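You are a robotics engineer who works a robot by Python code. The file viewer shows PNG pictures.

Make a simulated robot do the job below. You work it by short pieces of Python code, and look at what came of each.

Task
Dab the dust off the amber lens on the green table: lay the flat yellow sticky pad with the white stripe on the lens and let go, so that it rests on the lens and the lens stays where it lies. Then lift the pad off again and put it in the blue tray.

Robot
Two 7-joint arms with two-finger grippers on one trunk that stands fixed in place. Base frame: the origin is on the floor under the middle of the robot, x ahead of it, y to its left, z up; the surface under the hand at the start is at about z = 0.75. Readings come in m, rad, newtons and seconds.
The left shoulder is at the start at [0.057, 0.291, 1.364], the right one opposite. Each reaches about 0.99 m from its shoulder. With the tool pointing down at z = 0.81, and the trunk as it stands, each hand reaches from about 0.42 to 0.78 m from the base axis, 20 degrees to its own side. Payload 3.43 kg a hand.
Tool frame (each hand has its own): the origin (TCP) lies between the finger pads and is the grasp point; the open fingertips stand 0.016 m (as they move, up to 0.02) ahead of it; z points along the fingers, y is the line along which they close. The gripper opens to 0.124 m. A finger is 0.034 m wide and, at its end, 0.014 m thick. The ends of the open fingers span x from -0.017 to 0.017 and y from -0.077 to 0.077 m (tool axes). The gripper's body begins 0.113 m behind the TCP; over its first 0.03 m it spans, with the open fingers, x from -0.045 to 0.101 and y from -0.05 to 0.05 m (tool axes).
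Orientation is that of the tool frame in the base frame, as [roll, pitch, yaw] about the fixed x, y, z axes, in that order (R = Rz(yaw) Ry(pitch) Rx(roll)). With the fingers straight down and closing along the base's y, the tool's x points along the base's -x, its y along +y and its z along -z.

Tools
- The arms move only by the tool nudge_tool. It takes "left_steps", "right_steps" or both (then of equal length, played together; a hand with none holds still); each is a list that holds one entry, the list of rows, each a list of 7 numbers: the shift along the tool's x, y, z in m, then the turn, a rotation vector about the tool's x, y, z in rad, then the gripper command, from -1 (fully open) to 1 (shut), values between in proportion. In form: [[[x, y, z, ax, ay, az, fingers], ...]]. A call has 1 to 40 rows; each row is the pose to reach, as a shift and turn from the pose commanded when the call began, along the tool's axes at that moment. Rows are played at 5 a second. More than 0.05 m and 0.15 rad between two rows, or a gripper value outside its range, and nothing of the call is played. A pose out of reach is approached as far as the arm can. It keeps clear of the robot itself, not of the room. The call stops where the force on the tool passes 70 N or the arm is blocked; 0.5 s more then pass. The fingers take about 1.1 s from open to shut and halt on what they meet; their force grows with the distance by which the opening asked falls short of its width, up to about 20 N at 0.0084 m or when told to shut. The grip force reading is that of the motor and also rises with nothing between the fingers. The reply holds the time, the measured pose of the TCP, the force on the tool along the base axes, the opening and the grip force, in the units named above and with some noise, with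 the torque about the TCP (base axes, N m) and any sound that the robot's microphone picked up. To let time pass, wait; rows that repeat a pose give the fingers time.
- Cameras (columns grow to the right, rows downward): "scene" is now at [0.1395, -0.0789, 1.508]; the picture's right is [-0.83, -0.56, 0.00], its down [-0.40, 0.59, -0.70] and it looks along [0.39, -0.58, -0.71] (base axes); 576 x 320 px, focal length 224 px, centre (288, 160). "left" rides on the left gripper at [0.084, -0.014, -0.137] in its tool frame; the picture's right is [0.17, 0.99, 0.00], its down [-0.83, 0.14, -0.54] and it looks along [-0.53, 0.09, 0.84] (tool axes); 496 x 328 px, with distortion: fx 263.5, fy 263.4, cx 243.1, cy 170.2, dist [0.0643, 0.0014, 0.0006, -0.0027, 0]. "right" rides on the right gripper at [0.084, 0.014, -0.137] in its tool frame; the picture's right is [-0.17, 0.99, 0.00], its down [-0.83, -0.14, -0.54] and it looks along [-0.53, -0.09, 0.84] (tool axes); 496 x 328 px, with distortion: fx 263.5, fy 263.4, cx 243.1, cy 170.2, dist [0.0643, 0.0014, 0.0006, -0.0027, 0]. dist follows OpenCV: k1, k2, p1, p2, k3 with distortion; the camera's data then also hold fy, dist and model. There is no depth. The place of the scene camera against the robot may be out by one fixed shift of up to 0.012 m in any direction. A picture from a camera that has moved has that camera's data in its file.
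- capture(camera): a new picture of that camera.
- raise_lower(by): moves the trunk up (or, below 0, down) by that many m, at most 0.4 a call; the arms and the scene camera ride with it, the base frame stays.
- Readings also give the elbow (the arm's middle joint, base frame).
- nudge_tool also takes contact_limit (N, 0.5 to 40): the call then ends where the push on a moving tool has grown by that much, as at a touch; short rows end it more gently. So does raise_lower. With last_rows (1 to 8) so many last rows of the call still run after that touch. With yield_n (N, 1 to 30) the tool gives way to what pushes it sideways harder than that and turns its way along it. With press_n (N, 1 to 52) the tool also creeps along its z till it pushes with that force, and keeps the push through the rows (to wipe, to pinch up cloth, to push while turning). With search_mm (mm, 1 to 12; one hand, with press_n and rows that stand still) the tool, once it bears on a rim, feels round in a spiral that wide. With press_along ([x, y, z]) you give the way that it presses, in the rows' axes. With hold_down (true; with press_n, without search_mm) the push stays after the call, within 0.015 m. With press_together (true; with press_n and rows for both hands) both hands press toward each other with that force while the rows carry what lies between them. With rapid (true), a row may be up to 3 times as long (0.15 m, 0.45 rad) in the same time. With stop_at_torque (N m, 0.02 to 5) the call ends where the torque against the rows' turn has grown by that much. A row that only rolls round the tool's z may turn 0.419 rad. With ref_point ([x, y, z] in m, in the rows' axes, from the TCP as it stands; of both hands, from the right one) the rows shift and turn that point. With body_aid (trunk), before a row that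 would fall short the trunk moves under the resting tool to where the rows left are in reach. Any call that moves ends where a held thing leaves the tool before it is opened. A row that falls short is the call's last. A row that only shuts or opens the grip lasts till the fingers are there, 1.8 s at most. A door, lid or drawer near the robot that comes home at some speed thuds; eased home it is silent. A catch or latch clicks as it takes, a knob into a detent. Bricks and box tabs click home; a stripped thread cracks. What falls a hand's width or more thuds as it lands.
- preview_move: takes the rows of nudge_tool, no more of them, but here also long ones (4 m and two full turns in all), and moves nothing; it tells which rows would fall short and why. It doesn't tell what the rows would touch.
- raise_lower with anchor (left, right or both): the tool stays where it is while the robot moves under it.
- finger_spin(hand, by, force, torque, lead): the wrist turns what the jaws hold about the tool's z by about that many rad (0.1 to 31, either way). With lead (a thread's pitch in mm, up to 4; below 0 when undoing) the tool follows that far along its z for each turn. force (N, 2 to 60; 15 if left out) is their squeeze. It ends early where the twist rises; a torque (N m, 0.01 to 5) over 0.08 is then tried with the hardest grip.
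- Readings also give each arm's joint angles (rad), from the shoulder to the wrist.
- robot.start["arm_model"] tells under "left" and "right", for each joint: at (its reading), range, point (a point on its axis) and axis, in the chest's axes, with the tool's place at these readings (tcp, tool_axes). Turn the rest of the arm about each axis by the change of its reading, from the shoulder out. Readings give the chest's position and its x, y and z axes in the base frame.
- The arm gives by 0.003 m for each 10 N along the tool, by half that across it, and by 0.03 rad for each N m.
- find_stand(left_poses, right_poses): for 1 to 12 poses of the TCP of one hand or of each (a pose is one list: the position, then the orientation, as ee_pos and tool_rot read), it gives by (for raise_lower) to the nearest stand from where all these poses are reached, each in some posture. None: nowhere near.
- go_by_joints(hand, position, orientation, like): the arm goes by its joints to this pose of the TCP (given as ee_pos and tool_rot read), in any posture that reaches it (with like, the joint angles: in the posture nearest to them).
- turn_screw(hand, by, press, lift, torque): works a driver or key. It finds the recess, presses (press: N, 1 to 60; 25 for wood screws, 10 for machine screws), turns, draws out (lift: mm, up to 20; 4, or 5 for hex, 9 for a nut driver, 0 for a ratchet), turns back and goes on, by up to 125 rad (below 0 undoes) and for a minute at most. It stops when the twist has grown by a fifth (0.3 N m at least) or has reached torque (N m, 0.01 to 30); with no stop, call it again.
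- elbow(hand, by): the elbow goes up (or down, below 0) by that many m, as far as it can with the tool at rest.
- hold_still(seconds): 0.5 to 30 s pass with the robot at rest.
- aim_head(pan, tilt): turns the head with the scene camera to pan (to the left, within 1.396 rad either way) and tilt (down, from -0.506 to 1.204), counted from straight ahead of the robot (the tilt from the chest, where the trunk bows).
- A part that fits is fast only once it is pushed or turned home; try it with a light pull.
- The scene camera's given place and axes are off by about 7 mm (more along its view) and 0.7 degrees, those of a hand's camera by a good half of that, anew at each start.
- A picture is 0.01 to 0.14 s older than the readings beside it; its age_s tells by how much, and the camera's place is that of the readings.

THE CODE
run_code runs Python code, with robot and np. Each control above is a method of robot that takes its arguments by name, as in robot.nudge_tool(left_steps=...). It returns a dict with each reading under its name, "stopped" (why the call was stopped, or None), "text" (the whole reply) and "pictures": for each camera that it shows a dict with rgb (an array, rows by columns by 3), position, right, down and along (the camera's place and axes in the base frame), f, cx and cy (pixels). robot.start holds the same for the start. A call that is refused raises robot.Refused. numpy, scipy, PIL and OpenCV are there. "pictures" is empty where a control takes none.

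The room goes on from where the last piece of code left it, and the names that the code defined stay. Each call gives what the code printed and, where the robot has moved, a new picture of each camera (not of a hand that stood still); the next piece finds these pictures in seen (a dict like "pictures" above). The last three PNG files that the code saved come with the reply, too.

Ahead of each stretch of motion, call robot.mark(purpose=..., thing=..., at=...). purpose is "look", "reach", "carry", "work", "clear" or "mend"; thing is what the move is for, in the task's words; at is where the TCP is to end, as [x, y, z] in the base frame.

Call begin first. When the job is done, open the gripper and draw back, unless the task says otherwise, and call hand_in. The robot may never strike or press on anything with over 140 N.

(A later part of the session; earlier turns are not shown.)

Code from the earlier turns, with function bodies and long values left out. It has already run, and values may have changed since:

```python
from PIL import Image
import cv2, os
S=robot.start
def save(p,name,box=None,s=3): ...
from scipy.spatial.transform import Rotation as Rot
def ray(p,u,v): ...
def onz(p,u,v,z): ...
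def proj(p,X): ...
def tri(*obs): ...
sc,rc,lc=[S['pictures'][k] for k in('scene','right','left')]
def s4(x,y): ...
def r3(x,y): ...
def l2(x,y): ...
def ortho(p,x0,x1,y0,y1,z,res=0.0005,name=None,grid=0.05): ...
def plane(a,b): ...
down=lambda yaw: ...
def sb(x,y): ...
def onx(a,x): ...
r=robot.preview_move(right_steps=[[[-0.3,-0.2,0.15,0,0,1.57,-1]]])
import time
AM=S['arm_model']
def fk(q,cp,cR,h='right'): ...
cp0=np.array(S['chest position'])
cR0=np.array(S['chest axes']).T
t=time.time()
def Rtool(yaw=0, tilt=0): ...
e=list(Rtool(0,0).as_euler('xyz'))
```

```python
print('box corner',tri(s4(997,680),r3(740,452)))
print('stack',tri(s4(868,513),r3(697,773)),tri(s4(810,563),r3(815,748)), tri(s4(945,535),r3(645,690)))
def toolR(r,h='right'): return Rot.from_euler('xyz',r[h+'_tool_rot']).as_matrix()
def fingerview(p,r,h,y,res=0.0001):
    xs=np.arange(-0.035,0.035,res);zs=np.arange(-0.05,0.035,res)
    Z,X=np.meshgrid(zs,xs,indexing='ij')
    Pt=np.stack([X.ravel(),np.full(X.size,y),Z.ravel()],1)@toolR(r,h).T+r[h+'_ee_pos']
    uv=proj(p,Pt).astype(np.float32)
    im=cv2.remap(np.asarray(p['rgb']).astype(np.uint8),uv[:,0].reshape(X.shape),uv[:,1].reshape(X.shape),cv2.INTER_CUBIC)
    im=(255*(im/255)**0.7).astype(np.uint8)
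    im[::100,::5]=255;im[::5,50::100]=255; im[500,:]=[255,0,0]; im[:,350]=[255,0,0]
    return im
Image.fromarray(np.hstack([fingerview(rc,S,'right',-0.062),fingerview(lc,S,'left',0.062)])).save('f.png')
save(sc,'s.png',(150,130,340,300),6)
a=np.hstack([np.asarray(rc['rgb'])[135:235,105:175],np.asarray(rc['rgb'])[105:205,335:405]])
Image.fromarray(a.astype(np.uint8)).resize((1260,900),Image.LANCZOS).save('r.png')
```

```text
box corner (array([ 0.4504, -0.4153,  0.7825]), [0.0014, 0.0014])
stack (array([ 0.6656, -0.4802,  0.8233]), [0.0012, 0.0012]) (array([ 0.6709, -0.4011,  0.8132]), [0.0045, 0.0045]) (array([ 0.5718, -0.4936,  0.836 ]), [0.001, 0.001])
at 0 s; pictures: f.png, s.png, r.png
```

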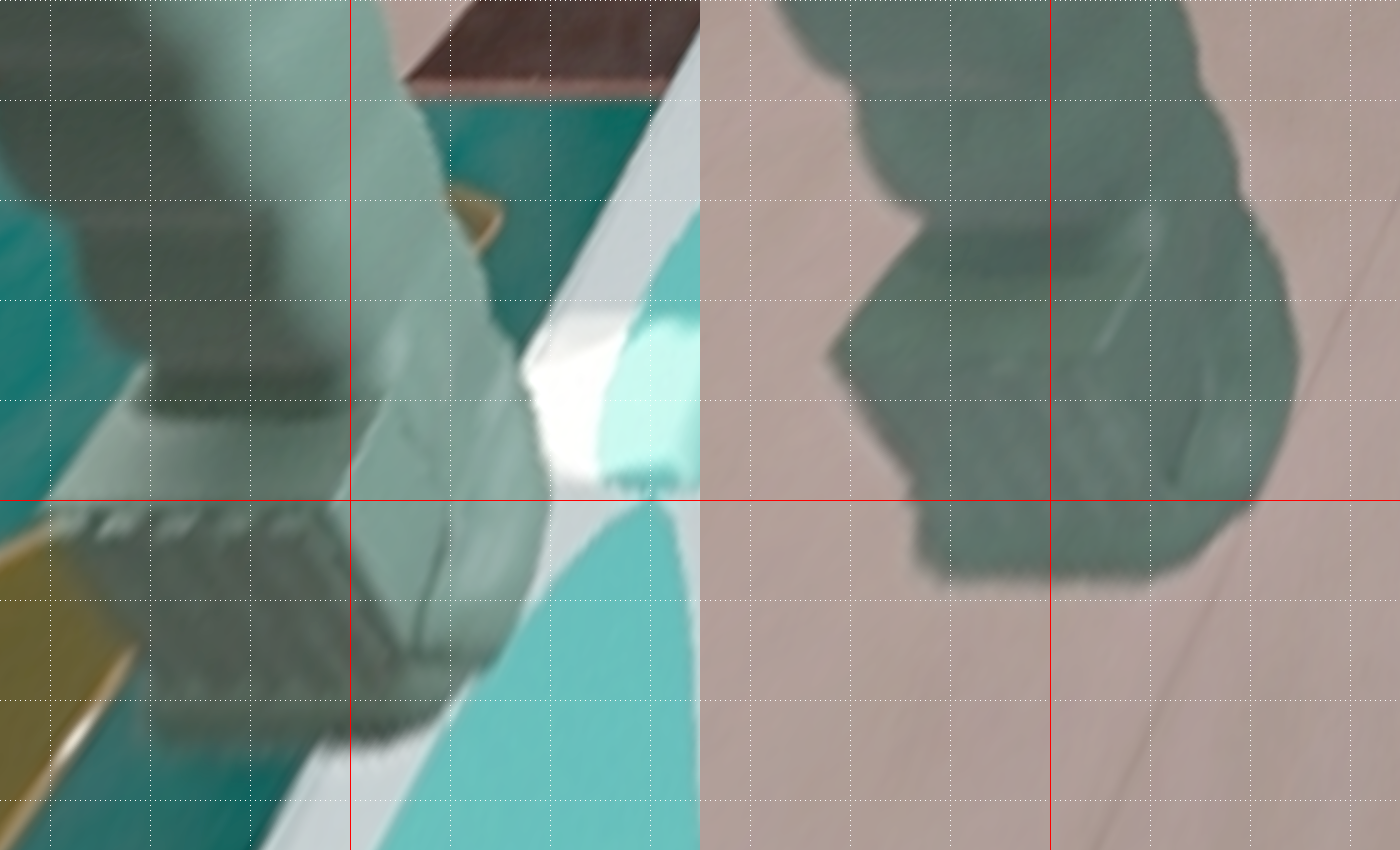

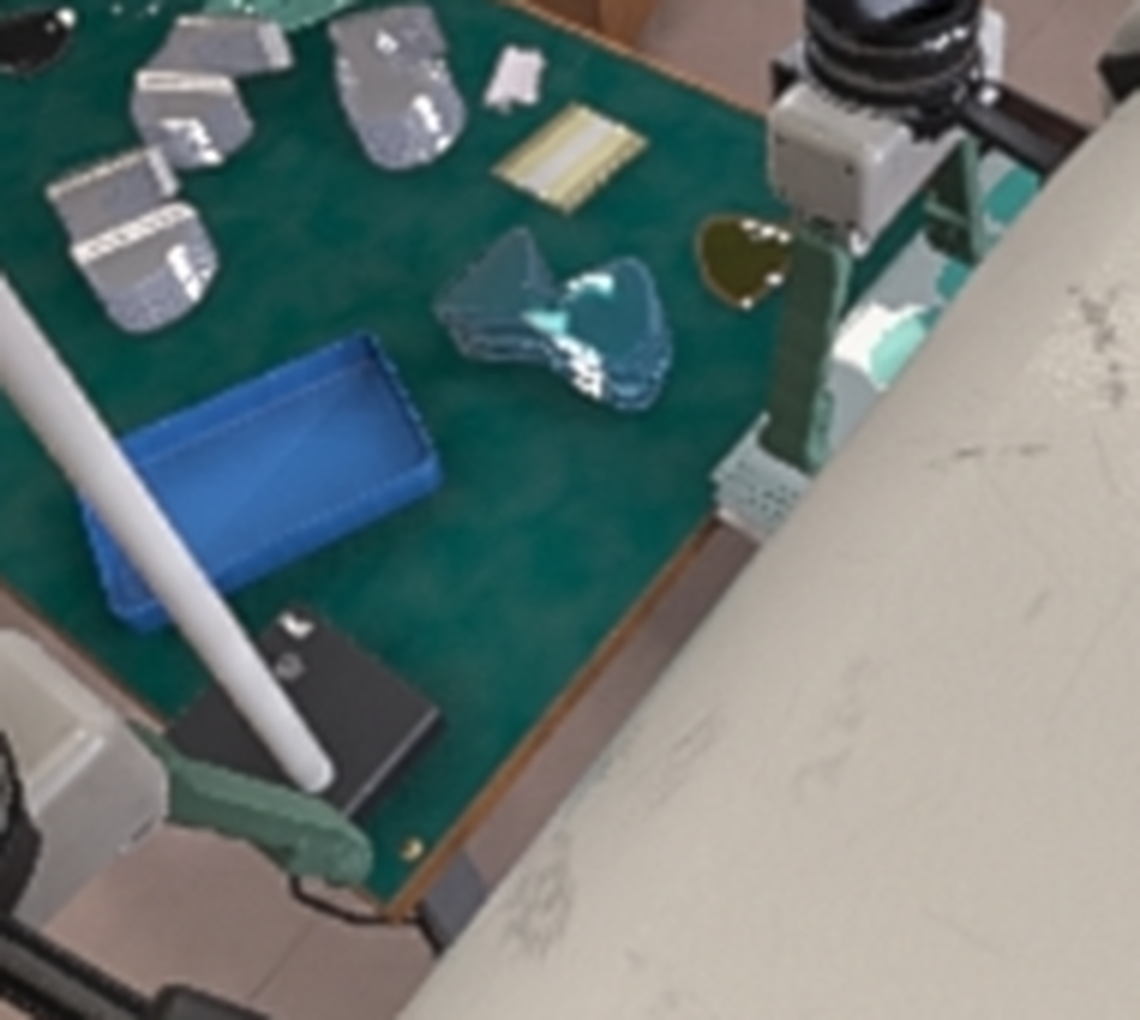

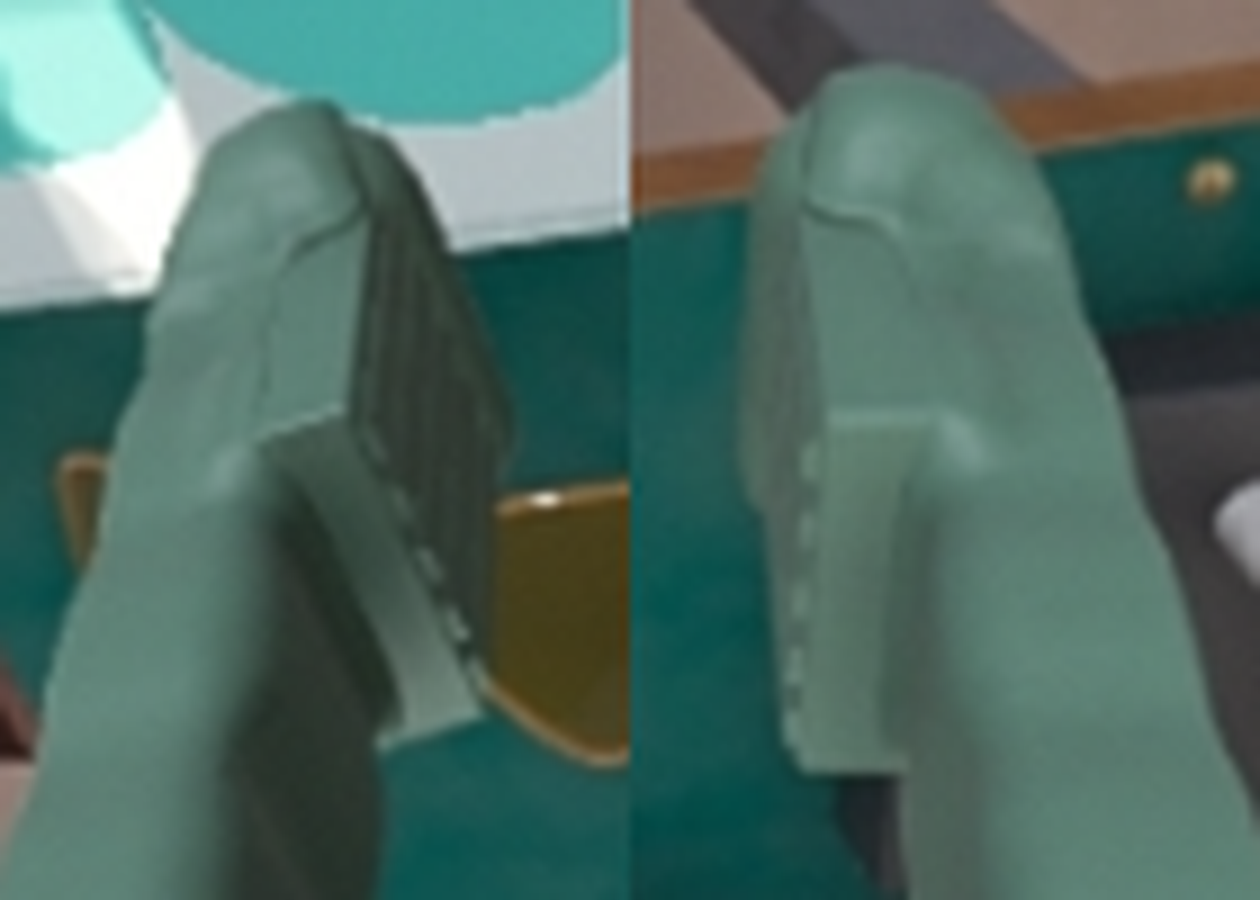

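```python
from scipy.optimize import least_squares
from scipy.spatial.transform import Slerp
np.set_printoptions(precision=3,suppress=True,linewidth=170)
rng_=np.array(AM['right']['range'])
def ik(p,R,q0,cp,cR,h='right',w=0.01,ez=None):
    def f(q):
        P,Rq,_=fk(q,cp,cR,h)
        r=[P[-1]-p,0.3*Rot.from_matrix(Rq@R.T).as_rotvec(),w*(q-q0)]
        if ez is not None: r.append([0.3*(P[3,2]-ez)])
        return np.concatenate(r)
    s=least_squares(f,np.clip(q0,rng_[:,0]+1e-4,rng_[:,1]-1e-4),bounds=(rng_[:,0],rng_[:,1]))
    return s.x,np.linalg.norm(s.fun[:6])
LB=[np.array([0.30,-0.58,1.275]),np.array([0.73,-0.49,1.32])]
def clear(P):
    out=[]
    for a,b,r in ((1,3,0.055),(3,4,0.045),(4,4,0.065),(4,6,0.05)):
        X=P[a]+np.linspace(0,1,20)[:,None]*(P[b]-P[a])
        d=np.linalg.norm(X-np.clip(X,*LB),axis=1).min()-r
        d2=np.linalg.norm(X-np.clip(X,[0.505,-0.165,0.75],[0.53,-0.14,1.37]),axis=1).min()-r
        d3=np.linalg.norm(X-np.clip(X,[0.50,-0.53,1.335],[0.53,-0.14,1.37]),axis=1).min()-r
        out.append(min(d,d2,d3))
    return np.array(out)
def chest(by,dx,pitch):
    cR=Rot.from_euler('y',pitch).as_matrix(); return cp0+[dx,0,by],cR
q0=np.array(S['right_joint angles'])
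for by,dx,pt in ((-0.3,0.07,0.6),(-0.4,0.09,0.7)):
    cp,cR=chest(by,dx,pt)
    for nm,p,yaw in (('pad',[0.748,-0.607,0.765],0),('padup',[0.748,-0.607,0.82],0),('lens',[0.55,-0.62,0.77],-0.2),('tray',[0.70,-0.27,0.82],-0.4)):
        for ez in (1.05,1.10,1.15,1.2):
            q,e=ik(np.array(p),Rtool(yaw).as_matrix(),np.array([2,0.8,1.3,1.2,-1,0,1.8]),cp,cR,w=0.002,ez=ez)
            P=fk(q,cp,cR)[0];print(by,nm,ez,q,round(e,4),P[3],clear(P).min().round(3))
```

```text
-0.3 pad 1.05 [ 2.105  0.294  2.566  0.035 -1.466  2.007  1.356] 0.0964 [ 0.486 -0.419  1.009] 0.191
-0.3 pad 1.1 [ 2.108  0.295  2.566  0.035 -1.466  2.007  1.355] 0.0964 [ 0.486 -0.42   1.01 ] 0.191
-0.3 pad 1.15 [ 2.111  0.295  2.566  0.035 -1.466  2.007  1.354] 0.0966 [ 0.486 -0.42   1.011] 0.191
-0.3 pad 1.2 [ 2.114  0.296  2.566  0.035 -1.466  2.007  1.353] 0.0967 [ 0.486 -0.42   1.013] 0.192
-0.3 padup 1.05 [ 2.168  0.306  2.566  0.035 -1.466  2.007  1.34 ] 0.0703 [ 0.487 -0.424  1.032] 0.161
-0.3 padup 1.1 [ 2.171  0.307  2.566  0.035 -1.466  2.007  1.339] 0.0704 [ 0.487 -0.424  1.033] 0.159
-0.3 padup 1.15 [ 2.174  0.307  2.566  0.035 -1.466  2.007  1.338] 0.0705 [ 0.487 -0.424  1.034] 0.157
-0.3 padup 1.2 [ 2.178  0.308  2.566  0.035 -1.466  2.007  1.337] 0.0707 [ 0.487 -0.424  1.035] 0.155
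-0.3 lens 1.05 [2.665 0.165 2.126 1.676 0.888 0.397 3.002] 0.0253 [ 0.463 -0.381  1.223] 0.057
-0.3 lens 1.1 [2.715 0.198 2.202 1.657 0.788 0.462 3.002] 0.016 [ 0.453 -0.392  1.236] 0.043
-0.3 lens 1.15 [2.743 0.213 2.24  1.653 0.735 0.493 3.002] 0.01 [ 0.448 -0.397  1.244] 0.036
-0.3 lens 1.2 [2.764 0.221 2.265 1.654 0.697 0.513 3.002] 0.005 [ 0.443 -0.4    1.25 ] 0.031
-0.3 tray 1.05 [ 2.113 -0.205  2.566  0.05  -1.466  2.007  2.248] 0.09 [ 0.503 -0.23   1.011] 0.01
-0.3 tray 1.1 [ 2.133 -0.214  2.566  0.086 -1.466  2.007  2.238] 0.0904 [ 0.503 -0.227  1.019] 0.007
-0.3 tray 1.15 [ 2.151 -0.222  2.566  0.119 -1.466  2.007  2.229] 0.0911 [ 0.504 -0.223  1.026] 0.003
-0.3 tray 1.2 [ 2.168 -0.23   2.566  0.15  -1.466  2.007  2.22 ] 0.0921 [ 0.504 -0.22   1.032] 0.0
-0.4 pad 1.05 [ 2.332  0.326  2.566  0.048 -1.466  2.007  1.31 ] 0.0445 [ 0.504 -0.431  0.953] 0.193
-0.4 pad 1.1 [ 2.347  0.322  2.566  0.071 -1.466  2.007  1.302] 0.0458 [ 0.504 -0.43   0.959] 0.192
-0.4 pad 1.15 [ 2.362  0.319  2.566  0.094 -1.466  2.007  1.294] 0.0475 [ 0.505 -0.428  0.964] 0.191
-0.4 pad 1.2 [ 2.376  0.315  2.566  0.116 -1.466  2.007  1.287] 0.0496 [ 0.505 -0.427  0.969] 0.19
-0.4 padup 1.05 [ 2.448  0.317  2.566  0.142 -1.466  2.007  1.27 ] 0.0298 [ 0.503 -0.428  0.995] 0.177
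-0.4 padup 1.1 [ 2.461  0.314  2.566  0.163 -1.466  2.007  1.264] 0.031 [ 0.503 -0.426  1.   ] 0.173
-0.4 padup 1.15 [ 2.475  0.31   2.566  0.183 -1.466  2.007  1.257] 0.0327 [ 0.503 -0.425  1.005] 0.169
-0.4 padup 1.2 [ 2.489  0.307  2.566  0.203 -1.466  2.007  1.251] 0.0349 [ 0.503 -0.424  1.01 ] 0.165
-0.4 lens 1.05 [ 0.138  2.023  0.527  1.595 -1.466  0.377  2.053] 0.0049 [ 0.265 -0.63   1.098] 0.124
-0.4 lens 1.1 [ 0.142  2.04   0.514  1.587 -1.466  0.392  2.051] 0.0003 [ 0.267 -0.627  1.103] 0.121
-0.4 lens 1.15 [ 0.264  2.18   0.205  1.636 -1.223  0.525  2.129] 0.0 [ 0.268 -0.603  1.15 ] 0.077
-0.4 lens 1.2 [ 0.308  2.369 -0.081  1.689 -0.878  0.651  2.266] 0.0001 [ 0.278 -0.561  1.199] 0.024
-0.4 tray 1.05 [ 2.817  0.444 -2.011  1.39  -1.466  0.515  2.839] 0.0077 [ 0.459 -0.43   1.134] 0.096
-0.4 tray 1.1 [ 2.83   0.431 -2.029  1.381 -1.466  0.532  2.833] 0.0035 [ 0.458 -0.426  1.138] 0.095
-0.4 tray 1.15 [ 2.865  0.411 -2.094  1.387 -1.424  0.576  2.845] 0.0001 [ 0.454 -0.419  1.149] 0.09
-0.4 tray 1.2 [ 2.967  0.357 -2.302  1.438 -1.222  0.697  2.932] 0.0005 [ 0.441 -0.403  1.178] 0.075
at 0 s; pictures: none, as the robot has not moved
```

```python
for by,dx,pt in ((-0.3,0.07,0.6),(-0.4,0.09,0.7)):
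    cp,cR=chest(by,dx,pt)
    for nm,p,yaw in (('pad',[0.748,-0.607,0.765],0),('padup',[0.748,-0.607,0.82],0),('lens',[0.55,-0.62,0.77],-0.2),('tray',[0.70,-0.27,0.82],-0.4)):
        for g in ([2.4,0.6,-1.4,1.2,-1,0.8,1.8],[-0.6,2.4,1.2,1.2,-1,0.8,1.8]):
          for ez in (1.08,1.16):
            q,e=ik(np.array(p),Rtool(yaw).as_matrix(),np.array(g),cp,cR,w=0.002,ez=ez)
            P=fk(q,cp,cR)[0];print(by,nm,ez,q,round(e,4),P[3],clear(P).min().round(3))
```

```text
-0.3 pad 1.08 [ 2.312  0.477 -2.566  0.38  -1.246  0.896  1.575] 0.0086 [ 0.475 -0.452  1.083] 0.141
-0.3 pad 1.16 [ 2.421  0.556 -2.566  0.63  -1.133  0.794  1.734] 0.013 [ 0.457 -0.479  1.117] 0.103
-0.3 pad 1.08 [-0.761  2.566  0.716  0.572 -1.234  0.704  1.629] 0.0161 [ 0.457 -0.483  1.106] 0.114
-0.3 pad 1.16 [-0.639  2.566  0.418  0.786 -0.923  0.84   1.926] 0.0155 [ 0.446 -0.49   1.14 ] 0.08
-0.3 padup 1.08 [ 2.368  0.451 -2.566  0.306 -1.403  0.908  1.432] 0.0151 [ 0.477 -0.443  1.103] 0.1
-0.3 padup 1.16 [ 2.471  0.522 -2.566  0.543 -1.284  0.835  1.601] 0.015 [ 0.46  -0.468  1.135] 0.086
-0.3 padup 1.08 [-0.713  2.566  0.86   0.498 -1.428  0.593  1.475] 0.0223 [ 0.455 -0.48   1.125] 0.084
-0.3 padup 1.16 [-0.591  2.566  0.519  0.721 -1.15   0.816  1.746] 0.0196 [ 0.443 -0.487  1.157] 0.063
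-0.3 lens 1.08 [ 2.626  1.231 -2.108  1.523 -1.466  0.152  2.032] 0.0035 [ 0.271 -0.645  1.113] 0.12
-0.3 lens 1.16 [ 2.901  1.133 -2.55   1.562 -1.275  0.289  2.098] 0.0001 [ 0.276 -0.632  1.16 ] 0.074
-0.3 lens 1.08 [-0.515  1.911  1.034  1.523 -1.466  0.152  2.032] 0.0035 [ 0.271 -0.645  1.113] 0.12
-0.3 lens 1.16 [-0.24   2.009  0.589  1.563 -1.274  0.29   2.098] 0.0 [ 0.276 -0.632  1.16 ] 0.074
-0.3 tray 1.08 [ 2.455  0.471 -1.855  1.337 -1.466  0.282  2.817] 0.0071 [ 0.47  -0.438  1.151] 0.079
-0.3 tray 1.16 [ 2.481  0.452 -1.893  1.326 -1.462  0.314  2.817] 0.0 [ 0.47  -0.432  1.16 ] 0.074
-0.3 tray 1.08 [-0.723  2.566  1.381  1.46  -1.466  0.205  2.854] 0.0275 [ 0.456 -0.474  1.137] 0.084
-0.3 tray 1.16 [-0.703  2.566  1.363  1.468 -1.466  0.22   2.859] 0.0271 [ 0.455 -0.474  1.143] 0.078
-0.4 pad 1.08 [ 2.658  0.531 -2.566  0.563 -1.405  0.828  1.515] 0.0112 [ 0.469 -0.471  1.062] 0.147
-0.4 pad 1.16 [ 2.733  0.584 -2.566  0.731 -1.327  0.769  1.635] 0.0167 [ 0.452 -0.489  1.082] 0.138
-0.4 pad 1.08 [-0.418  2.566  0.538  0.712 -1.301  0.815  1.636] 0.0147 [ 0.454 -0.487  1.079] 0.141
-0.4 pad 1.16 [-0.3    2.566  0.322  0.915 -1.023  0.895  1.887] 0.0184 [ 0.436 -0.492  1.11 ] 0.11
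-0.4 padup 1.08 [ 2.752  0.533 -2.566  0.591 -1.466  0.811  1.486] 0.0225 [ 0.458 -0.472  1.092] 0.098
-0.4 padup 1.16 [ 2.776  0.542 -2.566  0.629 -1.466  0.798  1.504] 0.0231 [ 0.453 -0.475  1.099] 0.093
-0.4 padup 1.08 [-0.364  2.566  0.628  0.654 -1.466  0.749  1.51 ] 0.0257 [ 0.448 -0.485  1.097] 0.094
-0.4 padup 1.16 [-0.266  2.566  0.434  0.825 -1.263  0.863  1.696] 0.0269 [ 0.432 -0.489  1.122] 0.098
-0.4 lens 1.08 [ 2.967  1.073 -2.381  1.404 -1.466  0.362  1.986] 0.0574 [ 0.315 -0.619  1.071] 0.153
-0.4 lens 1.16 [ 2.967  1.027 -2.421  1.358 -1.466  0.408  1.964] 0.0579 [ 0.326 -0.609  1.079] 0.143
-0.4 lens 1.08 [ 0.14   2.033  0.519  1.59  -1.466  0.386  2.052] 0.0021 [ 0.266 -0.628  1.101] 0.123
-0.4 lens 1.16 [ 0.279  2.215  0.145  1.646 -1.161  0.552  2.151] 0.0 [ 0.269 -0.596  1.16 ] 0.065
-0.4 tray 1.08 [ 2.825  0.435 -2.023  1.384 -1.466  0.525  2.835] 0.0051 [ 0.458 -0.427  1.136] 0.095
-0.4 tray 1.16 [ 2.903  0.394 -2.17   1.406 -1.354  0.622  2.873] 0.0 [ 0.449 -0.414  1.16 ] 0.083
-0.4 tray 1.08 [-0.353  2.566  1.243  1.534 -1.466  0.419  2.898] 0.0326 [ 0.444 -0.475  1.117] 0.095
-0.4 tray 1.16 [-0.336  2.566  1.231  1.541 -1.466  0.429  2.9  ] 0.0326 [ 0.441 -0.475  1.122] 0.093
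at 0 s; pictures: none, as the robot has not moved
```

```python
a=[ortho(p,0.5,0.85,-0.45,-0.1,0.785,0.0007) for p in (rc,sc,lc)]
Image.fromarray(np.hstack(a)).save('o1.png')
def margin(q): return np.minimum(q-rng_[:,0],rng_[:,1]-q)
def best(p,R,g,cp,cR):
    b=None
    for ez in np.arange(0.98,1.26,0.03):
        q,e=ik(np.array(p),R,np.array(g),cp,cR,w=0.002,ez=ez)
        q,e=ik(np.array(p),R,q,cp,cR,w=0.001)
        P=fk(q,cp,cR)[0];s=min(margin(q).min(),3*(clear(P).min()-0.03))-20*e
        if b is None or s>b[0]: b=(s,q,e,P)
    return b
GN=[2.4,0.6,-1.4,1.2,-1,0.8,1.8];GF=[-0.6,2.4,1.2,1.2,-1,0.8,1.8]
for by,dx,pt in ((-0.3,0.07,0.5),(-0.3,0.07,0.8)):
    cp,cR=chest(by,dx,pt)
    for nm,p,yaw,tls in (('pad',[0.748,-0.607,0.77],0,(0.15,0.25)),('lens',[0.55,-0.62,0.77],-0.2,(0.15,0.25)),('tray',[0.69,-0.28,0.80],-0.3,(0.25,0.45,0.6))):
      for tl in tls:
        for g in (GN,GF):
            s,q,e,P=best(p,Rtool(yaw,tl).as_matrix(),g,cp,cR);print(pt,nm,tl,q,round(e,4),P[3],clear(P).min().round(3),margin(q).min().round(2))
```

```text
0.5 pad 0.15 [ 2.369  0.718 -2.347  0.83  -1.109  0.527  1.764] 0.0 [ 0.424 -0.527  1.13 ] 0.09 0.22
0.5 pad 0.15 [-0.771  2.424  0.791  0.831 -1.107  0.529  1.767] 0.0 [ 0.424 -0.527  1.13 ] 0.09 0.14
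0.5 pad 0.25 [ 2.254  0.884 -1.903  0.943 -1.23   0.187  1.67 ] 0.0 [ 0.391 -0.569  1.1  ] 0.12 0.24
0.5 pad 0.25 [-0.886  2.258  1.234  0.944 -1.229  0.189  1.671] 0.0 [ 0.391 -0.569  1.1  ] 0.12 0.24
0.5 lens 0.15 [ 2.847  1.3   -2.466  1.712 -1.278  0.09   2.125] 0.0 [ 0.231 -0.656  1.129] 0.121 0.1
0.5 lens 0.15 [-0.133  1.919  0.409  1.732 -1.149  0.152  2.167] 0.0 [ 0.235 -0.648  1.16 ] 0.093 0.32
0.5 lens 0.25 [ 2.787  1.417 -2.32   1.796 -1.297 -0.04   2.119] 0.0 [ 0.202 -0.668  1.099] 0.126 0.17
0.5 lens 0.25 [-0.07   1.796  0.441  1.813 -1.178  0.014  2.154] 0.0 [ 0.204 -0.663  1.13 ] 0.126 0.29
0.5 tray 0.25 [ 2.397  0.577 -1.919  1.698 -1.329  0.003  2.974] 0.0 [ 0.451 -0.476  1.16 ] 0.058 0.03
0.5 tray 0.25 [-0.848  2.542  1.391  1.676 -1.448 -0.068  2.941] 0.0 [ 0.455 -0.482  1.13 ] 0.063 0.02
0.5 tray 0.45 [ 2.221  0.654 -1.67   1.823 -1.466 -0.315  3.002] 0.0133 [ 0.448 -0.5    1.107] 0.046 0.0
0.5 tray 0.45 [-0.921  2.488  1.472  1.823 -1.466 -0.315  3.002] 0.0133 [ 0.448 -0.5    1.107] 0.046 0.0
0.5 tray 0.6 [ 2.138  0.703 -1.602  1.915 -1.466 -0.515  3.002] 0.0279 [ 0.44  -0.515  1.082] 0.046 0.0
0.5 tray 0.6 [-1.004  2.439  1.54   1.915 -1.466 -0.515  3.002] 0.0279 [ 0.44  -0.515  1.082] 0.046 0.0
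0.8 pad 0.15 [ 2.684  0.697 -2.402  0.819 -1.081  0.572  1.786] 0.0 [ 0.424 -0.521  1.13 ] 0.09 0.16
0.8 pad 0.15 [-0.584  2.432  1.104  0.657 -1.312  0.364  1.559] 0.0 [ 0.43 -0.52  1.1 ] 0.12 0.13
0.8 pad 0.25 [ 2.572  0.867 -1.937  0.924 -1.224  0.213  1.671] 0.0 [ 0.391 -0.565  1.1  ] 0.12 0.24
0.8 pad 0.25 [-0.568  2.275  1.2    0.925 -1.222  0.215  1.673] 0.0 [ 0.391 -0.565  1.1  ] 0.12 0.24
0.8 lens 0.15 [ 2.892  1.342 -2.111  1.68  -1.397  0.036  2.09 ] 0.0 [ 0.23  -0.66   1.099] 0.121 0.07
0.8 lens 0.15 [ 0.018  1.858  0.661  1.702 -1.274  0.104  2.126] 0.0 [ 0.231 -0.655  1.13 ] 0.121 0.19
0.8 lens 0.25 [ 2.588  1.441 -1.725  1.769 -1.408 -0.086  2.091] 0.0 [ 0.203 -0.668  1.07 ] 0.127 0.06
0.8 lens 0.25 [ 0.229  1.811  0.443  1.804 -1.175  0.027  2.157] 0.0 [ 0.204 -0.661  1.129] 0.126 0.29
0.8 tray 0.25 [ 2.711  0.57  -1.931  1.684 -1.323  0.018  2.967] 0.0 [ 0.447 -0.473  1.16 ] 0.057 0.03
0.8 tray 0.25 [-0.533  2.549  1.38   1.662 -1.444 -0.054  2.932] 0.0 [ 0.451 -0.48   1.13 ] 0.062 0.02
0.8 tray 0.45 [ 2.535  0.646 -1.677  1.812 -1.466 -0.305  3.002] 0.0118 [ 0.445 -0.497  1.107] 0.043 0.0
0.8 tray 0.45 [-0.606  2.495  1.465  1.812 -1.466 -0.305  3.002] 0.0118 [ 0.445 -0.497  1.107] 0.043 0.0
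0.8 tray 0.6 [ 2.454  0.696 -1.61   1.904 -1.466 -0.503  3.002] 0.0266 [ 0.437 -0.513  1.082] 0.043 0.0
0.8 tray 0.6 [-0.687  2.446  1.532  1.904 -1.466 -0.503  3.002] 0.0266 [ 0.437 -0.513  1.082] 0.043 0.0
at 0 s; pictures: o1.png
```

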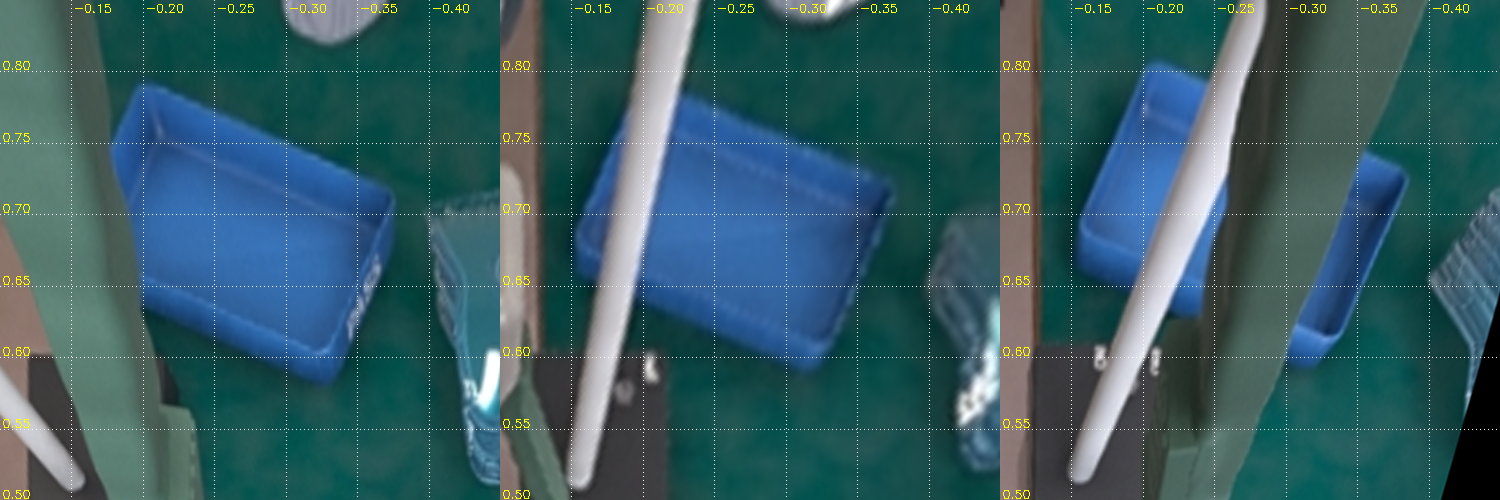

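```python
for by,dx,pt in ((-0.2,0.045,0.55),(-0.25,0.06,0.6),(-0.3,0.07,0.65)):
    cp,cR=chest(by,dx,pt)
    for nm,p,yaw,tls,gs in (('pad',[0.748,-0.607,0.77],0,(0.15,0.25,0.35),(GN,)),('lens',[0.55,-0.62,0.77],-0.2,(0.0,0.25),(GN,)),('tray',[0.695,-0.275,0.82],-0.33,(0,0.12,0.25),(GN,GF))):
      for tl in tls:
        for g in gs:
            s,q,e,P=best(p,Rtool(yaw,tl).as_matrix(),g,cp,cR);print(by,nm,tl,q,round(e,4),P[3],clear(P).min().round(3),margin(q).min().round(2))
```

```text
-0.2 pad 0.15 [ 1.572  0.486  0.325  0.572 -0.871 -1.518  0.295] 0.0 [ 0.403 -0.48   1.012] 0.166 0.49
-0.2 pad 0.25 [ 1.478  0.467  0.422  0.73  -0.994 -1.496  0.376] 0.0 [ 0.388 -0.476  0.982] 0.182 0.47
-0.2 pad 0.35 [ 1.442  0.555  0.269  0.761 -1.242 -1.25   0.687] 0.0 [ 0.371 -0.501  0.982] 0.178 0.22
-0.2 lens 0.0 [ 2.169  1.167 -1.872  1.366 -1.323  0.07   1.976] 0.0 [ 0.28  -0.633  1.16 ] 0.067 0.14
-0.2 lens 0.25 [ 1.791  1.368 -1.408  1.643 -1.187 -0.186  2.005] 0.0 [ 0.205 -0.662  1.13 ] 0.125 0.28
-0.2 tray 0 [ 2.226  0.428 -1.859  1.192 -1.378  0.179  2.669] 0.0 [ 0.462 -0.423  1.19 ] 0.053 0.09
-0.2 tray 0 [-1.032  2.566  1.538  1.351 -1.455 -0.007  2.676] 0.0313 [ 0.441 -0.474  1.156] 0.065 0.0
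-0.2 tray 0.12 [ 2.227  0.487 -1.835  1.363 -1.337  0.024  2.781] 0.0 [ 0.454 -0.444  1.19 ] 0.042 0.13
-0.2 tray 0.12 [-1.045  2.566  1.555  1.424 -1.447 -0.129  2.74 ] 0.0187 [ 0.441 -0.474  1.152] 0.069 0.0
-0.2 tray 0.25 [ 2.127  0.543 -1.659  1.488 -1.413 -0.226  2.838] 0.0 [ 0.447 -0.463  1.16 ] 0.063 0.05
-0.2 tray 0.25 [-1.066  2.566  1.571  1.512 -1.447 -0.274  2.819] 0.008 [ 0.44  -0.474  1.145] 0.076 0.0
-0.25 pad 0.15 [ 1.689  0.49   0.451  0.59  -1.206 -1.68   0.557] 0.0 [ 0.423 -0.485  0.981] 0.198 0.26
-0.25 pad 0.25 [ 2.142  0.841 -1.613  0.787 -1.262  0.044  1.528] 0.0 [ 0.395 -0.557  1.1  ] 0.117 0.2
-0.25 pad 0.35 [ 2.141  0.962 -1.647  1.017 -1.127  0.016  1.638] 0.0 [ 0.361 -0.588  1.1  ] 0.117 0.34
-0.25 lens 0.0 [ 2.581  1.18  -2.233  1.487 -1.304  0.176  2.05 ] 0.0 [ 0.279 -0.637  1.16 ] 0.073 0.16
-0.25 lens 0.25 [ 2.563  1.404 -2.113  1.745 -1.19  -0.09   2.092] 0.0 [ 0.206 -0.666  1.129] 0.127 0.28
-0.25 tray 0 [ 2.43   0.449 -1.97   1.323 -1.351  0.295  2.761] 0.0 [ 0.466 -0.432  1.19 ] 0.048 0.12
-0.25 tray 0 [-0.837  2.566  1.436  1.418 -1.466  0.114  2.745] 0.0242 [ 0.453 -0.474  1.151] 0.07 0.0
-0.25 tray 0.12 [ 2.433  0.502 -1.937  1.476 -1.322  0.135  2.866] 0.0 [ 0.458 -0.45   1.19 ] 0.039 0.14
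-0.25 tray 0.12 [-0.847  2.566  1.46   1.495 -1.466 -0.01   2.818] 0.0123 [ 0.453 -0.474  1.148] 0.073 0.0
-0.25 tray 0.25 [ 2.335  0.561 -1.757  1.593 -1.416 -0.108  2.929] 0.0 [ 0.454 -0.469  1.16 ] 0.062 0.05
-0.25 tray 0.25 [-0.857  2.566  1.469  1.592 -1.466 -0.149  2.912] 0.0025 [ 0.453 -0.474  1.145] 0.069 0.0
-0.3 pad 0.15 [ 2.527  0.708 -2.374  0.826 -1.096  0.548  1.774] 0.0 [ 0.424 -0.524  1.13 ] 0.09 0.19
-0.3 pad 0.25 [ 2.414  0.876 -1.921  0.935 -1.227  0.2    1.671] 0.0 [ 0.391 -0.567  1.1  ] 0.12 0.24
-0.3 pad 0.35 [ 2.442  0.984 -1.944  1.127 -1.103  0.134  1.76 ] 0.0 [ 0.359 -0.595  1.1  ] 0.121 0.36
-0.3 lens 0.0 [ 2.789  1.197 -2.274  1.53  -1.412  0.205  2.05 ] 0.0 [ 0.273 -0.64   1.13 ] 0.104 0.05
-0.3 lens 0.25 [ 2.405  1.447 -1.694  1.775 -1.408 -0.091  2.091] 0.0 [ 0.203 -0.669  1.07 ] 0.127 0.06
-0.3 tray 0 [ 2.636  0.44  -2.089  1.396 -1.309  0.425  2.816] 0.0 [ 0.46 -0.43  1.19] 0.049 0.16
-0.3 tray 0 [-0.645  2.566  1.35   1.47  -1.466  0.229  2.788] 0.0229 [ 0.453 -0.474  1.145] 0.076 0.0
-0.3 tray 0.12 [ 2.54   0.522 -1.861  1.507 -1.428  0.168  2.869] 0.0 [ 0.459 -0.456  1.16 ] 0.065 0.04
-0.3 tray 0.12 [-0.65   2.566  1.374  1.548 -1.466  0.109  2.864] 0.0113 [ 0.454 -0.474  1.144] 0.077 0.0
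-0.3 tray 0.25 [ 2.545  0.558 -1.851  1.653 -1.403  0.018  2.98 ] 0.0 [ 0.452 -0.469  1.16 ] 0.056 0.02
-0.3 tray 0.25 [-0.654  2.566  1.386  1.647 -1.466 -0.027  2.961] 0.0019 [ 0.454 -0.474  1.143] 0.06 0.0
at 0 s; pictures: none, as the robot has not moved
```

```python
res=[]
p0=fk(q0,cp0,cR0)[0][-1]
def pathinfo(q1):
    C=[];D=[];Z=[];PP=[]
    for s in np.linspace(0,1,21):
        P,R,_=fk(q0+(q1-q0)*s,cp0,cR0);PP.append((P,R));C.append(clear(P).min())
    T=np.array([P[-1] for P,R in PP]);u=(T[-1]-T[0]);u/=np.linalg.norm(u)
    dev=np.linalg.norm((T-T[0])-np.outer((T-T[0])@u,u),axis=1).max()
    return np.array(C),dev,T[:,2].min(),PP
for x in (0.38,0.44,0.50):
  for y in (-0.50,-0.56,-0.62):
    for z in (0.88,0.92):
      for tl in (0.25,0.45,0.65):
        for ez in (1.15,1.22,1.28):
            R=Rtool(0,tl).as_matrix()
            q,e=ik(np.array([x,y,z]),R,np.array([1.0,1.2,-1.0,1.8,-0.9,-0.5,2.0]),cp0,cR0,w=0.002,ez=ez)
            if e>0.001 or q[1]>1.5: continue
            C,dev,zm,_=pathinfo(q)
            res.append((C[3:].min(),x,y,z,tl,ez,dev,zm,q))
res.sort(key=lambda r:-r[0])
print('start',clear(fk(q0,cp0,cR0)[0]))
for r in res[:12]: print(np.array(r[:8]),r[8])
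for xx in (0.44,0.5):
    print()
    for r in [r for r in res if r[1]==xx][:8]: print(np.array(r[:8]),r[8])
print()
for r in [r for r in res if r[4]==0.25][:8]: print(np.array(r[:8]),r[8])
```

```text
start [0.143 0.044 0.035 0.039]
[-0.05   0.44  -0.62   0.88   0.25   1.15   0.125  0.88 ] [ 0.35   0.979  0.194  1.603 -1.466 -0.572  1.433]
[-0.05   0.5   -0.62   0.88   0.25   1.15   0.146  0.88 ] [ 0.622  0.939  0.011  1.404 -1.466 -0.625  1.368]
[-0.05   0.5   -0.62   0.88   0.25   1.22   0.106  0.88 ] [ 0.737  1.161 -0.435  1.466 -1.227 -0.373  1.516]
[-0.05  0.5  -0.62  0.92  0.25  1.22  0.1   0.92] [ 0.726  1.151 -0.285  1.511 -1.381 -0.407  1.556]
[-0.05   0.5   -0.62   0.92   0.25   1.28   0.083  0.92 ] [ 1.022  1.308 -0.82   1.558 -1.167 -0.236  1.665]
[-0.05   0.5   -0.62   0.92   0.45   1.15   0.107  0.92 ] [ 0.362  0.962  0.251  1.639 -1.325 -0.558  1.351]
[-0.05   0.44  -0.62   0.92   0.25   1.22   0.085  0.92 ] [ 0.338  1.185  0.06   1.701 -1.383 -0.398  1.597]
[-0.051  0.5   -0.56   0.88   0.25   1.15   0.129  0.88 ] [ 0.634  0.949 -0.127  1.573 -1.466 -0.622  1.586]
[-0.052  0.5   -0.62   0.88   0.45   1.15   0.114  0.88 ] [ 0.324  0.973  0.154  1.587 -1.157 -0.526  1.276]
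[-0.052  0.5   -0.62   0.88   0.25   1.28   0.088  0.88 ] [ 1.128  1.298 -1.071  1.51  -1.016 -0.206  1.654]
[-0.054  0.38  -0.5    0.88   0.65   1.28   0.081  0.88 ] [-0.609  1.286  0.152  2.189 -0.12  -0.6    1.356]
[-0.057  0.38  -0.5    0.92   0.65   1.15   0.064  0.92 ] [-0.349  0.792  0.509  2.266 -0.869 -0.659  1.319]

[-0.05   0.44  -0.62   0.88   0.25   1.15   0.125  0.88 ] [ 0.35   0.979  0.194  1.603 -1.466 -0.572  1.433]
[-0.05   0.44  -0.62   0.92   0.25   1.22   0.085  0.92 ] [ 0.338  1.185  0.06   1.701 -1.383 -0.398  1.597]
[-0.057  0.44  -0.62   0.92   0.45   1.15   0.102  0.92 ] [ 0.098  0.944  0.47   1.798 -1.334 -0.524  1.373]
[-0.058  0.44  -0.62   0.92   0.25   1.28   0.065  0.92 ] [ 0.395  1.367 -0.216  1.737 -1.165 -0.267  1.681]
[-0.063  0.44  -0.62   0.88   0.25   1.22   0.091  0.88 ] [ 0.338  1.197 -0.076  1.65  -1.226 -0.387  1.543]
[-0.065  0.44  -0.5    0.88   0.25   1.22   0.09   0.88 ] [ 0.608  1.195 -0.481  1.925 -1.239 -0.519  1.928]
[-0.065  0.44  -0.5    0.88   0.25   1.28   0.091  0.88 ] [ 1.056  1.326 -1.102  1.947 -1.027 -0.434  2.005]
[-0.065  0.44  -0.5    0.88   0.45   1.15   0.071  0.88 ] [ 0.13   0.979  0.092  2.017 -1.13  -0.69   1.616]

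[-0.05   0.5   -0.62   0.88   0.25   1.15   0.146  0.88 ] [ 0.622  0.939  0.011  1.404 -1.466 -0.625  1.368]
[-0.05   0.5   -0.62   0.88   0.25   1.22   0.106  0.88 ] [ 0.737  1.161 -0.435  1.466 -1.227 -0.373  1.516]
[-0.05  0.5  -0.62  0.92  0.25  1.22  0.1   0.92] [ 0.726  1.151 -0.285  1.511 -1.381 -0.407  1.556]
[-0.05   0.5   -0.62   0.92   0.25   1.28   0.083  0.92 ] [ 1.022  1.308 -0.82   1.558 -1.167 -0.236  1.665]
[-0.05   0.5   -0.62   0.92   0.45   1.15   0.107  0.92 ] [ 0.362  0.962  0.251  1.639 -1.325 -0.558  1.351]
[-0.051  0.5   -0.56   0.88   0.25   1.15   0.129  0.88 ] [ 0.634  0.949 -0.127  1.573 -1.466 -0.622  1.586]
[-0.052  0.5   -0.62   0.88   0.45   1.15   0.114  0.88 ] [ 0.324  0.973  0.154  1.587 -1.157 -0.526  1.276]
[-0.052  0.5   -0.62   0.88   0.25   1.28   0.088  0.88 ] [ 1.128  1.298 -1.071  1.51  -1.016 -0.206  1.654]

[-0.05   0.44  -0.62   0.88   0.25   1.15   0.125  0.88 ] [ 0.35   0.979  0.194  1.603 -1.466 -0.572  1.433]
[-0.05   0.5   -0.62   0.88   0.25   1.15   0.146  0.88 ] [ 0.622  0.939  0.011  1.404 -1.466 -0.625  1.368]
[-0.05   0.5   -0.62   0.88   0.25   1.22   0.106  0.88 ] [ 0.737  1.161 -0.435  1.466 -1.227 -0.373  1.516]
[-0.05  0.5  -0.62  0.92  0.25  1.22  0.1   0.92] [ 0.726  1.151 -0.285  1.511 -1.381 -0.407  1.556]
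[-0.05   0.5   -0.62   0.92   0.25   1.28   0.083  0.92 ] [ 1.022  1.308 -0.82   1.558 -1.167 -0.236  1.665]
[-0.05   0.44  -0.62   0.92   0.25   1.22   0.085  0.92 ] [ 0.338  1.185  0.06   1.701 -1.383 -0.398  1.597]
[-0.051  0.5   -0.56   0.88   0.25   1.15   0.129  0.88 ] [ 0.634  0.949 -0.127  1.573 -1.466 -0.622  1.586]
[-0.052  0.5   -0.62   0.88   0.25   1.28   0.088  0.88 ] [ 1.128  1.298 -1.071  1.51  -1.016 -0.206  1.654]
at 0 s; pictures: none, as the robot has not moved
```

```python
LB=[np.array([0.30,-0.58,1.275]),np.array([0.73,-0.48,1.325])]
res=[]
for x in (0.32,0.37,0.42):
  for y in (-0.38,-0.44,-0.50,-0.56):
    for z in (0.87,):
      for tl in (0.25,0.45,0.65):
        for ez in (1.15,1.22,1.28):
            R=Rtool(0,tl).as_matrix()
            q,e=ik(np.array([x,y,z]),R,np.array([0.3,1.2,-0.3,2.0,-0.9,-0.5,2.0]),cp0,cR0,w=0.002,ez=ez)
            if e>0.001 or q[1]>1.5: continue
            C,dev,zm,_=pathinfo(q)
            res.append((C[1:].min(),x,y,z,tl,ez,dev,zm,q))
res.sort(key=lambda r:-r[0])
print('start',clear(fk(q0,cp0,cR0)[0]))
for r in res[:30]: print(np.array(r[:8]),r[8])
```

```text
start [0.139 0.034 0.024 0.029]
[-0.043  0.32  -0.38   0.87   0.65   1.15   0.071  0.87 ] [-0.461  0.755 -0.047  2.39  -0.028 -0.888  0.778]
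[-0.043  0.32  -0.38   0.87   0.65   1.22   0.073  0.87 ] [-0.095  1.229 -0.785  2.389  0.569 -0.895  0.853]
[-0.044  0.32  -0.38   0.87   0.25   1.28   0.095  0.87 ] [ 1.341  1.263 -1.69   2.364 -0.972 -0.803  2.428]
[-0.046  0.32  -0.44   0.87   0.65   1.28   0.086  0.87 ] [-0.5    1.351 -0.326  2.325  0.37  -0.732  1.101]
[-0.047  0.32  -0.38   0.87   0.45   1.15   0.044  0.87 ] [-0.145  0.943 -0.056  2.402 -0.914 -1.017  1.705]
[-0.047  0.32  -0.38   0.87   0.45   1.22   0.041  0.87 ] [ 0.022  1.227 -0.448  2.404 -0.567 -1.009  1.743]
[-0.047  0.37  -0.38   0.87   0.65   1.28   0.037  0.87 ] [ 1.45   1.246 -2.383  2.324  0.631 -0.968  1.277]
[-0.048  0.32  -0.44   0.87   0.65   1.22   0.082  0.87 ] [-0.609  0.988  0.079  2.327 -0.045 -0.726  1.02 ]
[-0.048  0.32  -0.38   0.87   0.45   1.28   0.058  0.87 ] [ 0.896  1.388 -1.513  2.406 -0.257 -1.003  1.779]
[-0.048  0.37  -0.38   0.87   0.45   1.28   0.08   0.87 ] [ 1.265  1.304 -1.721  2.322 -0.527 -0.934  2.05 ]
[-0.048  0.37  -0.38   0.87   0.25   1.28   0.098  0.87 ] [ 1.439  1.194 -1.696  2.255 -1.018 -0.705  2.442]
[-0.049  0.42  -0.38   0.87   0.45   1.28   0.089  0.87 ] [ 1.418  1.221 -1.765  2.218 -0.66  -0.847  2.17 ]
[-0.05   0.32  -0.44   0.87   0.65   1.15   0.071  0.87 ] [-0.52   0.65   0.297  2.325 -0.436 -0.735  0.944]
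[-0.051  0.37  -0.38   0.87   0.65   1.15   0.055  0.87 ] [-0.231  0.922 -0.197  2.328 -0.109 -0.948  1.024]
[-0.051  0.42  -0.38   0.87   0.65   1.28   0.054  0.87 ] [ 1.415  1.257 -2.095  2.247  0.179 -0.959  1.58 ]
[-0.051  0.37  -0.38   0.87   0.65   1.22   0.052  0.87 ] [ 0.167  1.253 -0.85   2.328  0.259 -0.951  1.148]
[-0.051  0.32  -0.44   0.87   0.45   1.28   0.039  0.87 ] [-0.391  1.354 -0.088  2.34  -0.393 -0.809  1.639]
[-0.053  0.32  -0.44   0.87   0.45   1.22   0.039  0.87 ] [-0.393  1.108  0.117  2.337 -0.671 -0.821  1.586]
[-0.053  0.32  -0.38   0.87   0.25   1.22   0.095  0.87 ] [ 0.71   1.208 -0.913  2.36  -1.23  -0.82   2.403]
[-0.055  0.32  -0.44   0.87   0.45   1.15   0.043  0.87 ] [-0.312  0.842  0.275  2.331 -0.981 -0.843  1.533]
[-0.055  0.42  -0.38   0.87   0.25   1.28   0.101  0.87 ] [ 1.503  1.126 -1.689  2.129 -1.039 -0.617  2.42 ]
[-0.056  0.37  -0.44   0.87   0.65   1.28   0.049  0.87 ] [ 0.024  1.413 -0.713  2.267  0.196 -0.773  1.313]
[-0.057  0.37  -0.38   0.87   0.45   1.22   0.071  0.87 ] [ 0.496  1.235 -0.795  2.318 -0.766 -0.951  1.98 ]
[-0.057  0.37  -0.38   0.87   0.25   1.22   0.104  0.87 ] [ 0.919  1.157 -1.039  2.245 -1.253 -0.741  2.398]
[-0.057  0.37  -0.44   0.87   0.25   1.28   0.089  0.87 ] [ 1.011  1.346 -1.211  2.192 -0.979 -0.617  2.175]
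[-0.057  0.37  -0.44   0.87   0.65   1.22   0.063  0.87 ] [-0.371  1.134 -0.088  2.267 -0.11  -0.771  1.211]
[-0.057  0.37  -0.44   0.87   0.65   1.15   0.062  0.87 ] [-0.359  0.823  0.157  2.264 -0.429 -0.785  1.105]
[-0.057  0.32  -0.5    0.87   0.65   1.22   0.084  0.87 ] [-0.679  0.883  0.362  2.234 -0.314 -0.559  1.079]
[-0.057  0.37  -0.38   0.87   0.45   1.15   0.068  0.87 ] [ 0.164  1.01  -0.274  2.311 -1.045 -0.978  1.906]
[-0.058  0.42  -0.38   0.87   0.65   1.22   0.053  0.87 ] [ 0.491  1.247 -0.997  2.248 -0.042 -0.956  1.431]
at 0 s; pictures: none, as the robot has not moved
```

```python
robot.mark(purpose="look",thing="lamp over the green table",at=list(S['right_ee_pos']))
r=robot.aim_head(pan=-1.35,tilt=0.45);print(r['text'])
sc2=robot.capture(camera='scene')['pictures']['scene']
print({k:v for k,v in sc2.items() if k!='rgb'})
save(sc2,'s2.png',(0,40,300,200),5)
save(sc,'s.png',(180,10,360,90),8)
```

```text
time_s: 1.2
left_ee_pos: [0.3523, -0.0406, 1.0656]
left_tool_rot: [-3.141, 0.0, -3.141]
left_contact_force: [0.0, 0.3, 0.2]
left_torque: [-0.04, 0.0, 0.01]
left_grip_width: 0.124
left_finger_force: 0.1
left_joint angles: [2.082, -0.093, -1.621, 1.934, -1.459, 0.113, -2.684]
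left_elbow: [0.4333, 0.2237, 1.4165]
right_ee_pos: [0.3191, -0.4016, 1.0418]
right_tool_rot: [3.141, -0.001, 3.141]
right_contact_force: [-0.2, 0.4, -0.2]
right_torque: [0.01, 0.02, 0.0]
right_grip_width: 0.124
right_finger_force: 0.0
right_joint angles: [-0.314, 2.119, 0.403, 2.508, -1.03, -0.017, 2.794]
right_elbow: [0.2124, -0.6133, 1.5091]
trunk travel left (down, up): [-0.514, 0.077]
chest position: [0.0387, -0.0001, 1.3712]
chest axes: [[0.9337, 0.0, -0.3581], [0.0, 1.0, 0.0], [0.3581, 0.0, 0.9337]]
head pan, tilt: [-1.351, 0.452]
{'position': array([ 0.111, -0.107,  1.543]), 'right': array([-0.976, -0.219,  0.   ]), 'down': array([-0.096,  0.426, -0.899]), 'along': array([ 0.197, -0.878, -0.437]), 'f': 223.7, 'cx': 288.0, 'cy': 160.0, 'age_s': 0.042}
at 1 s; pictures: scene, s2.png, s.png
```

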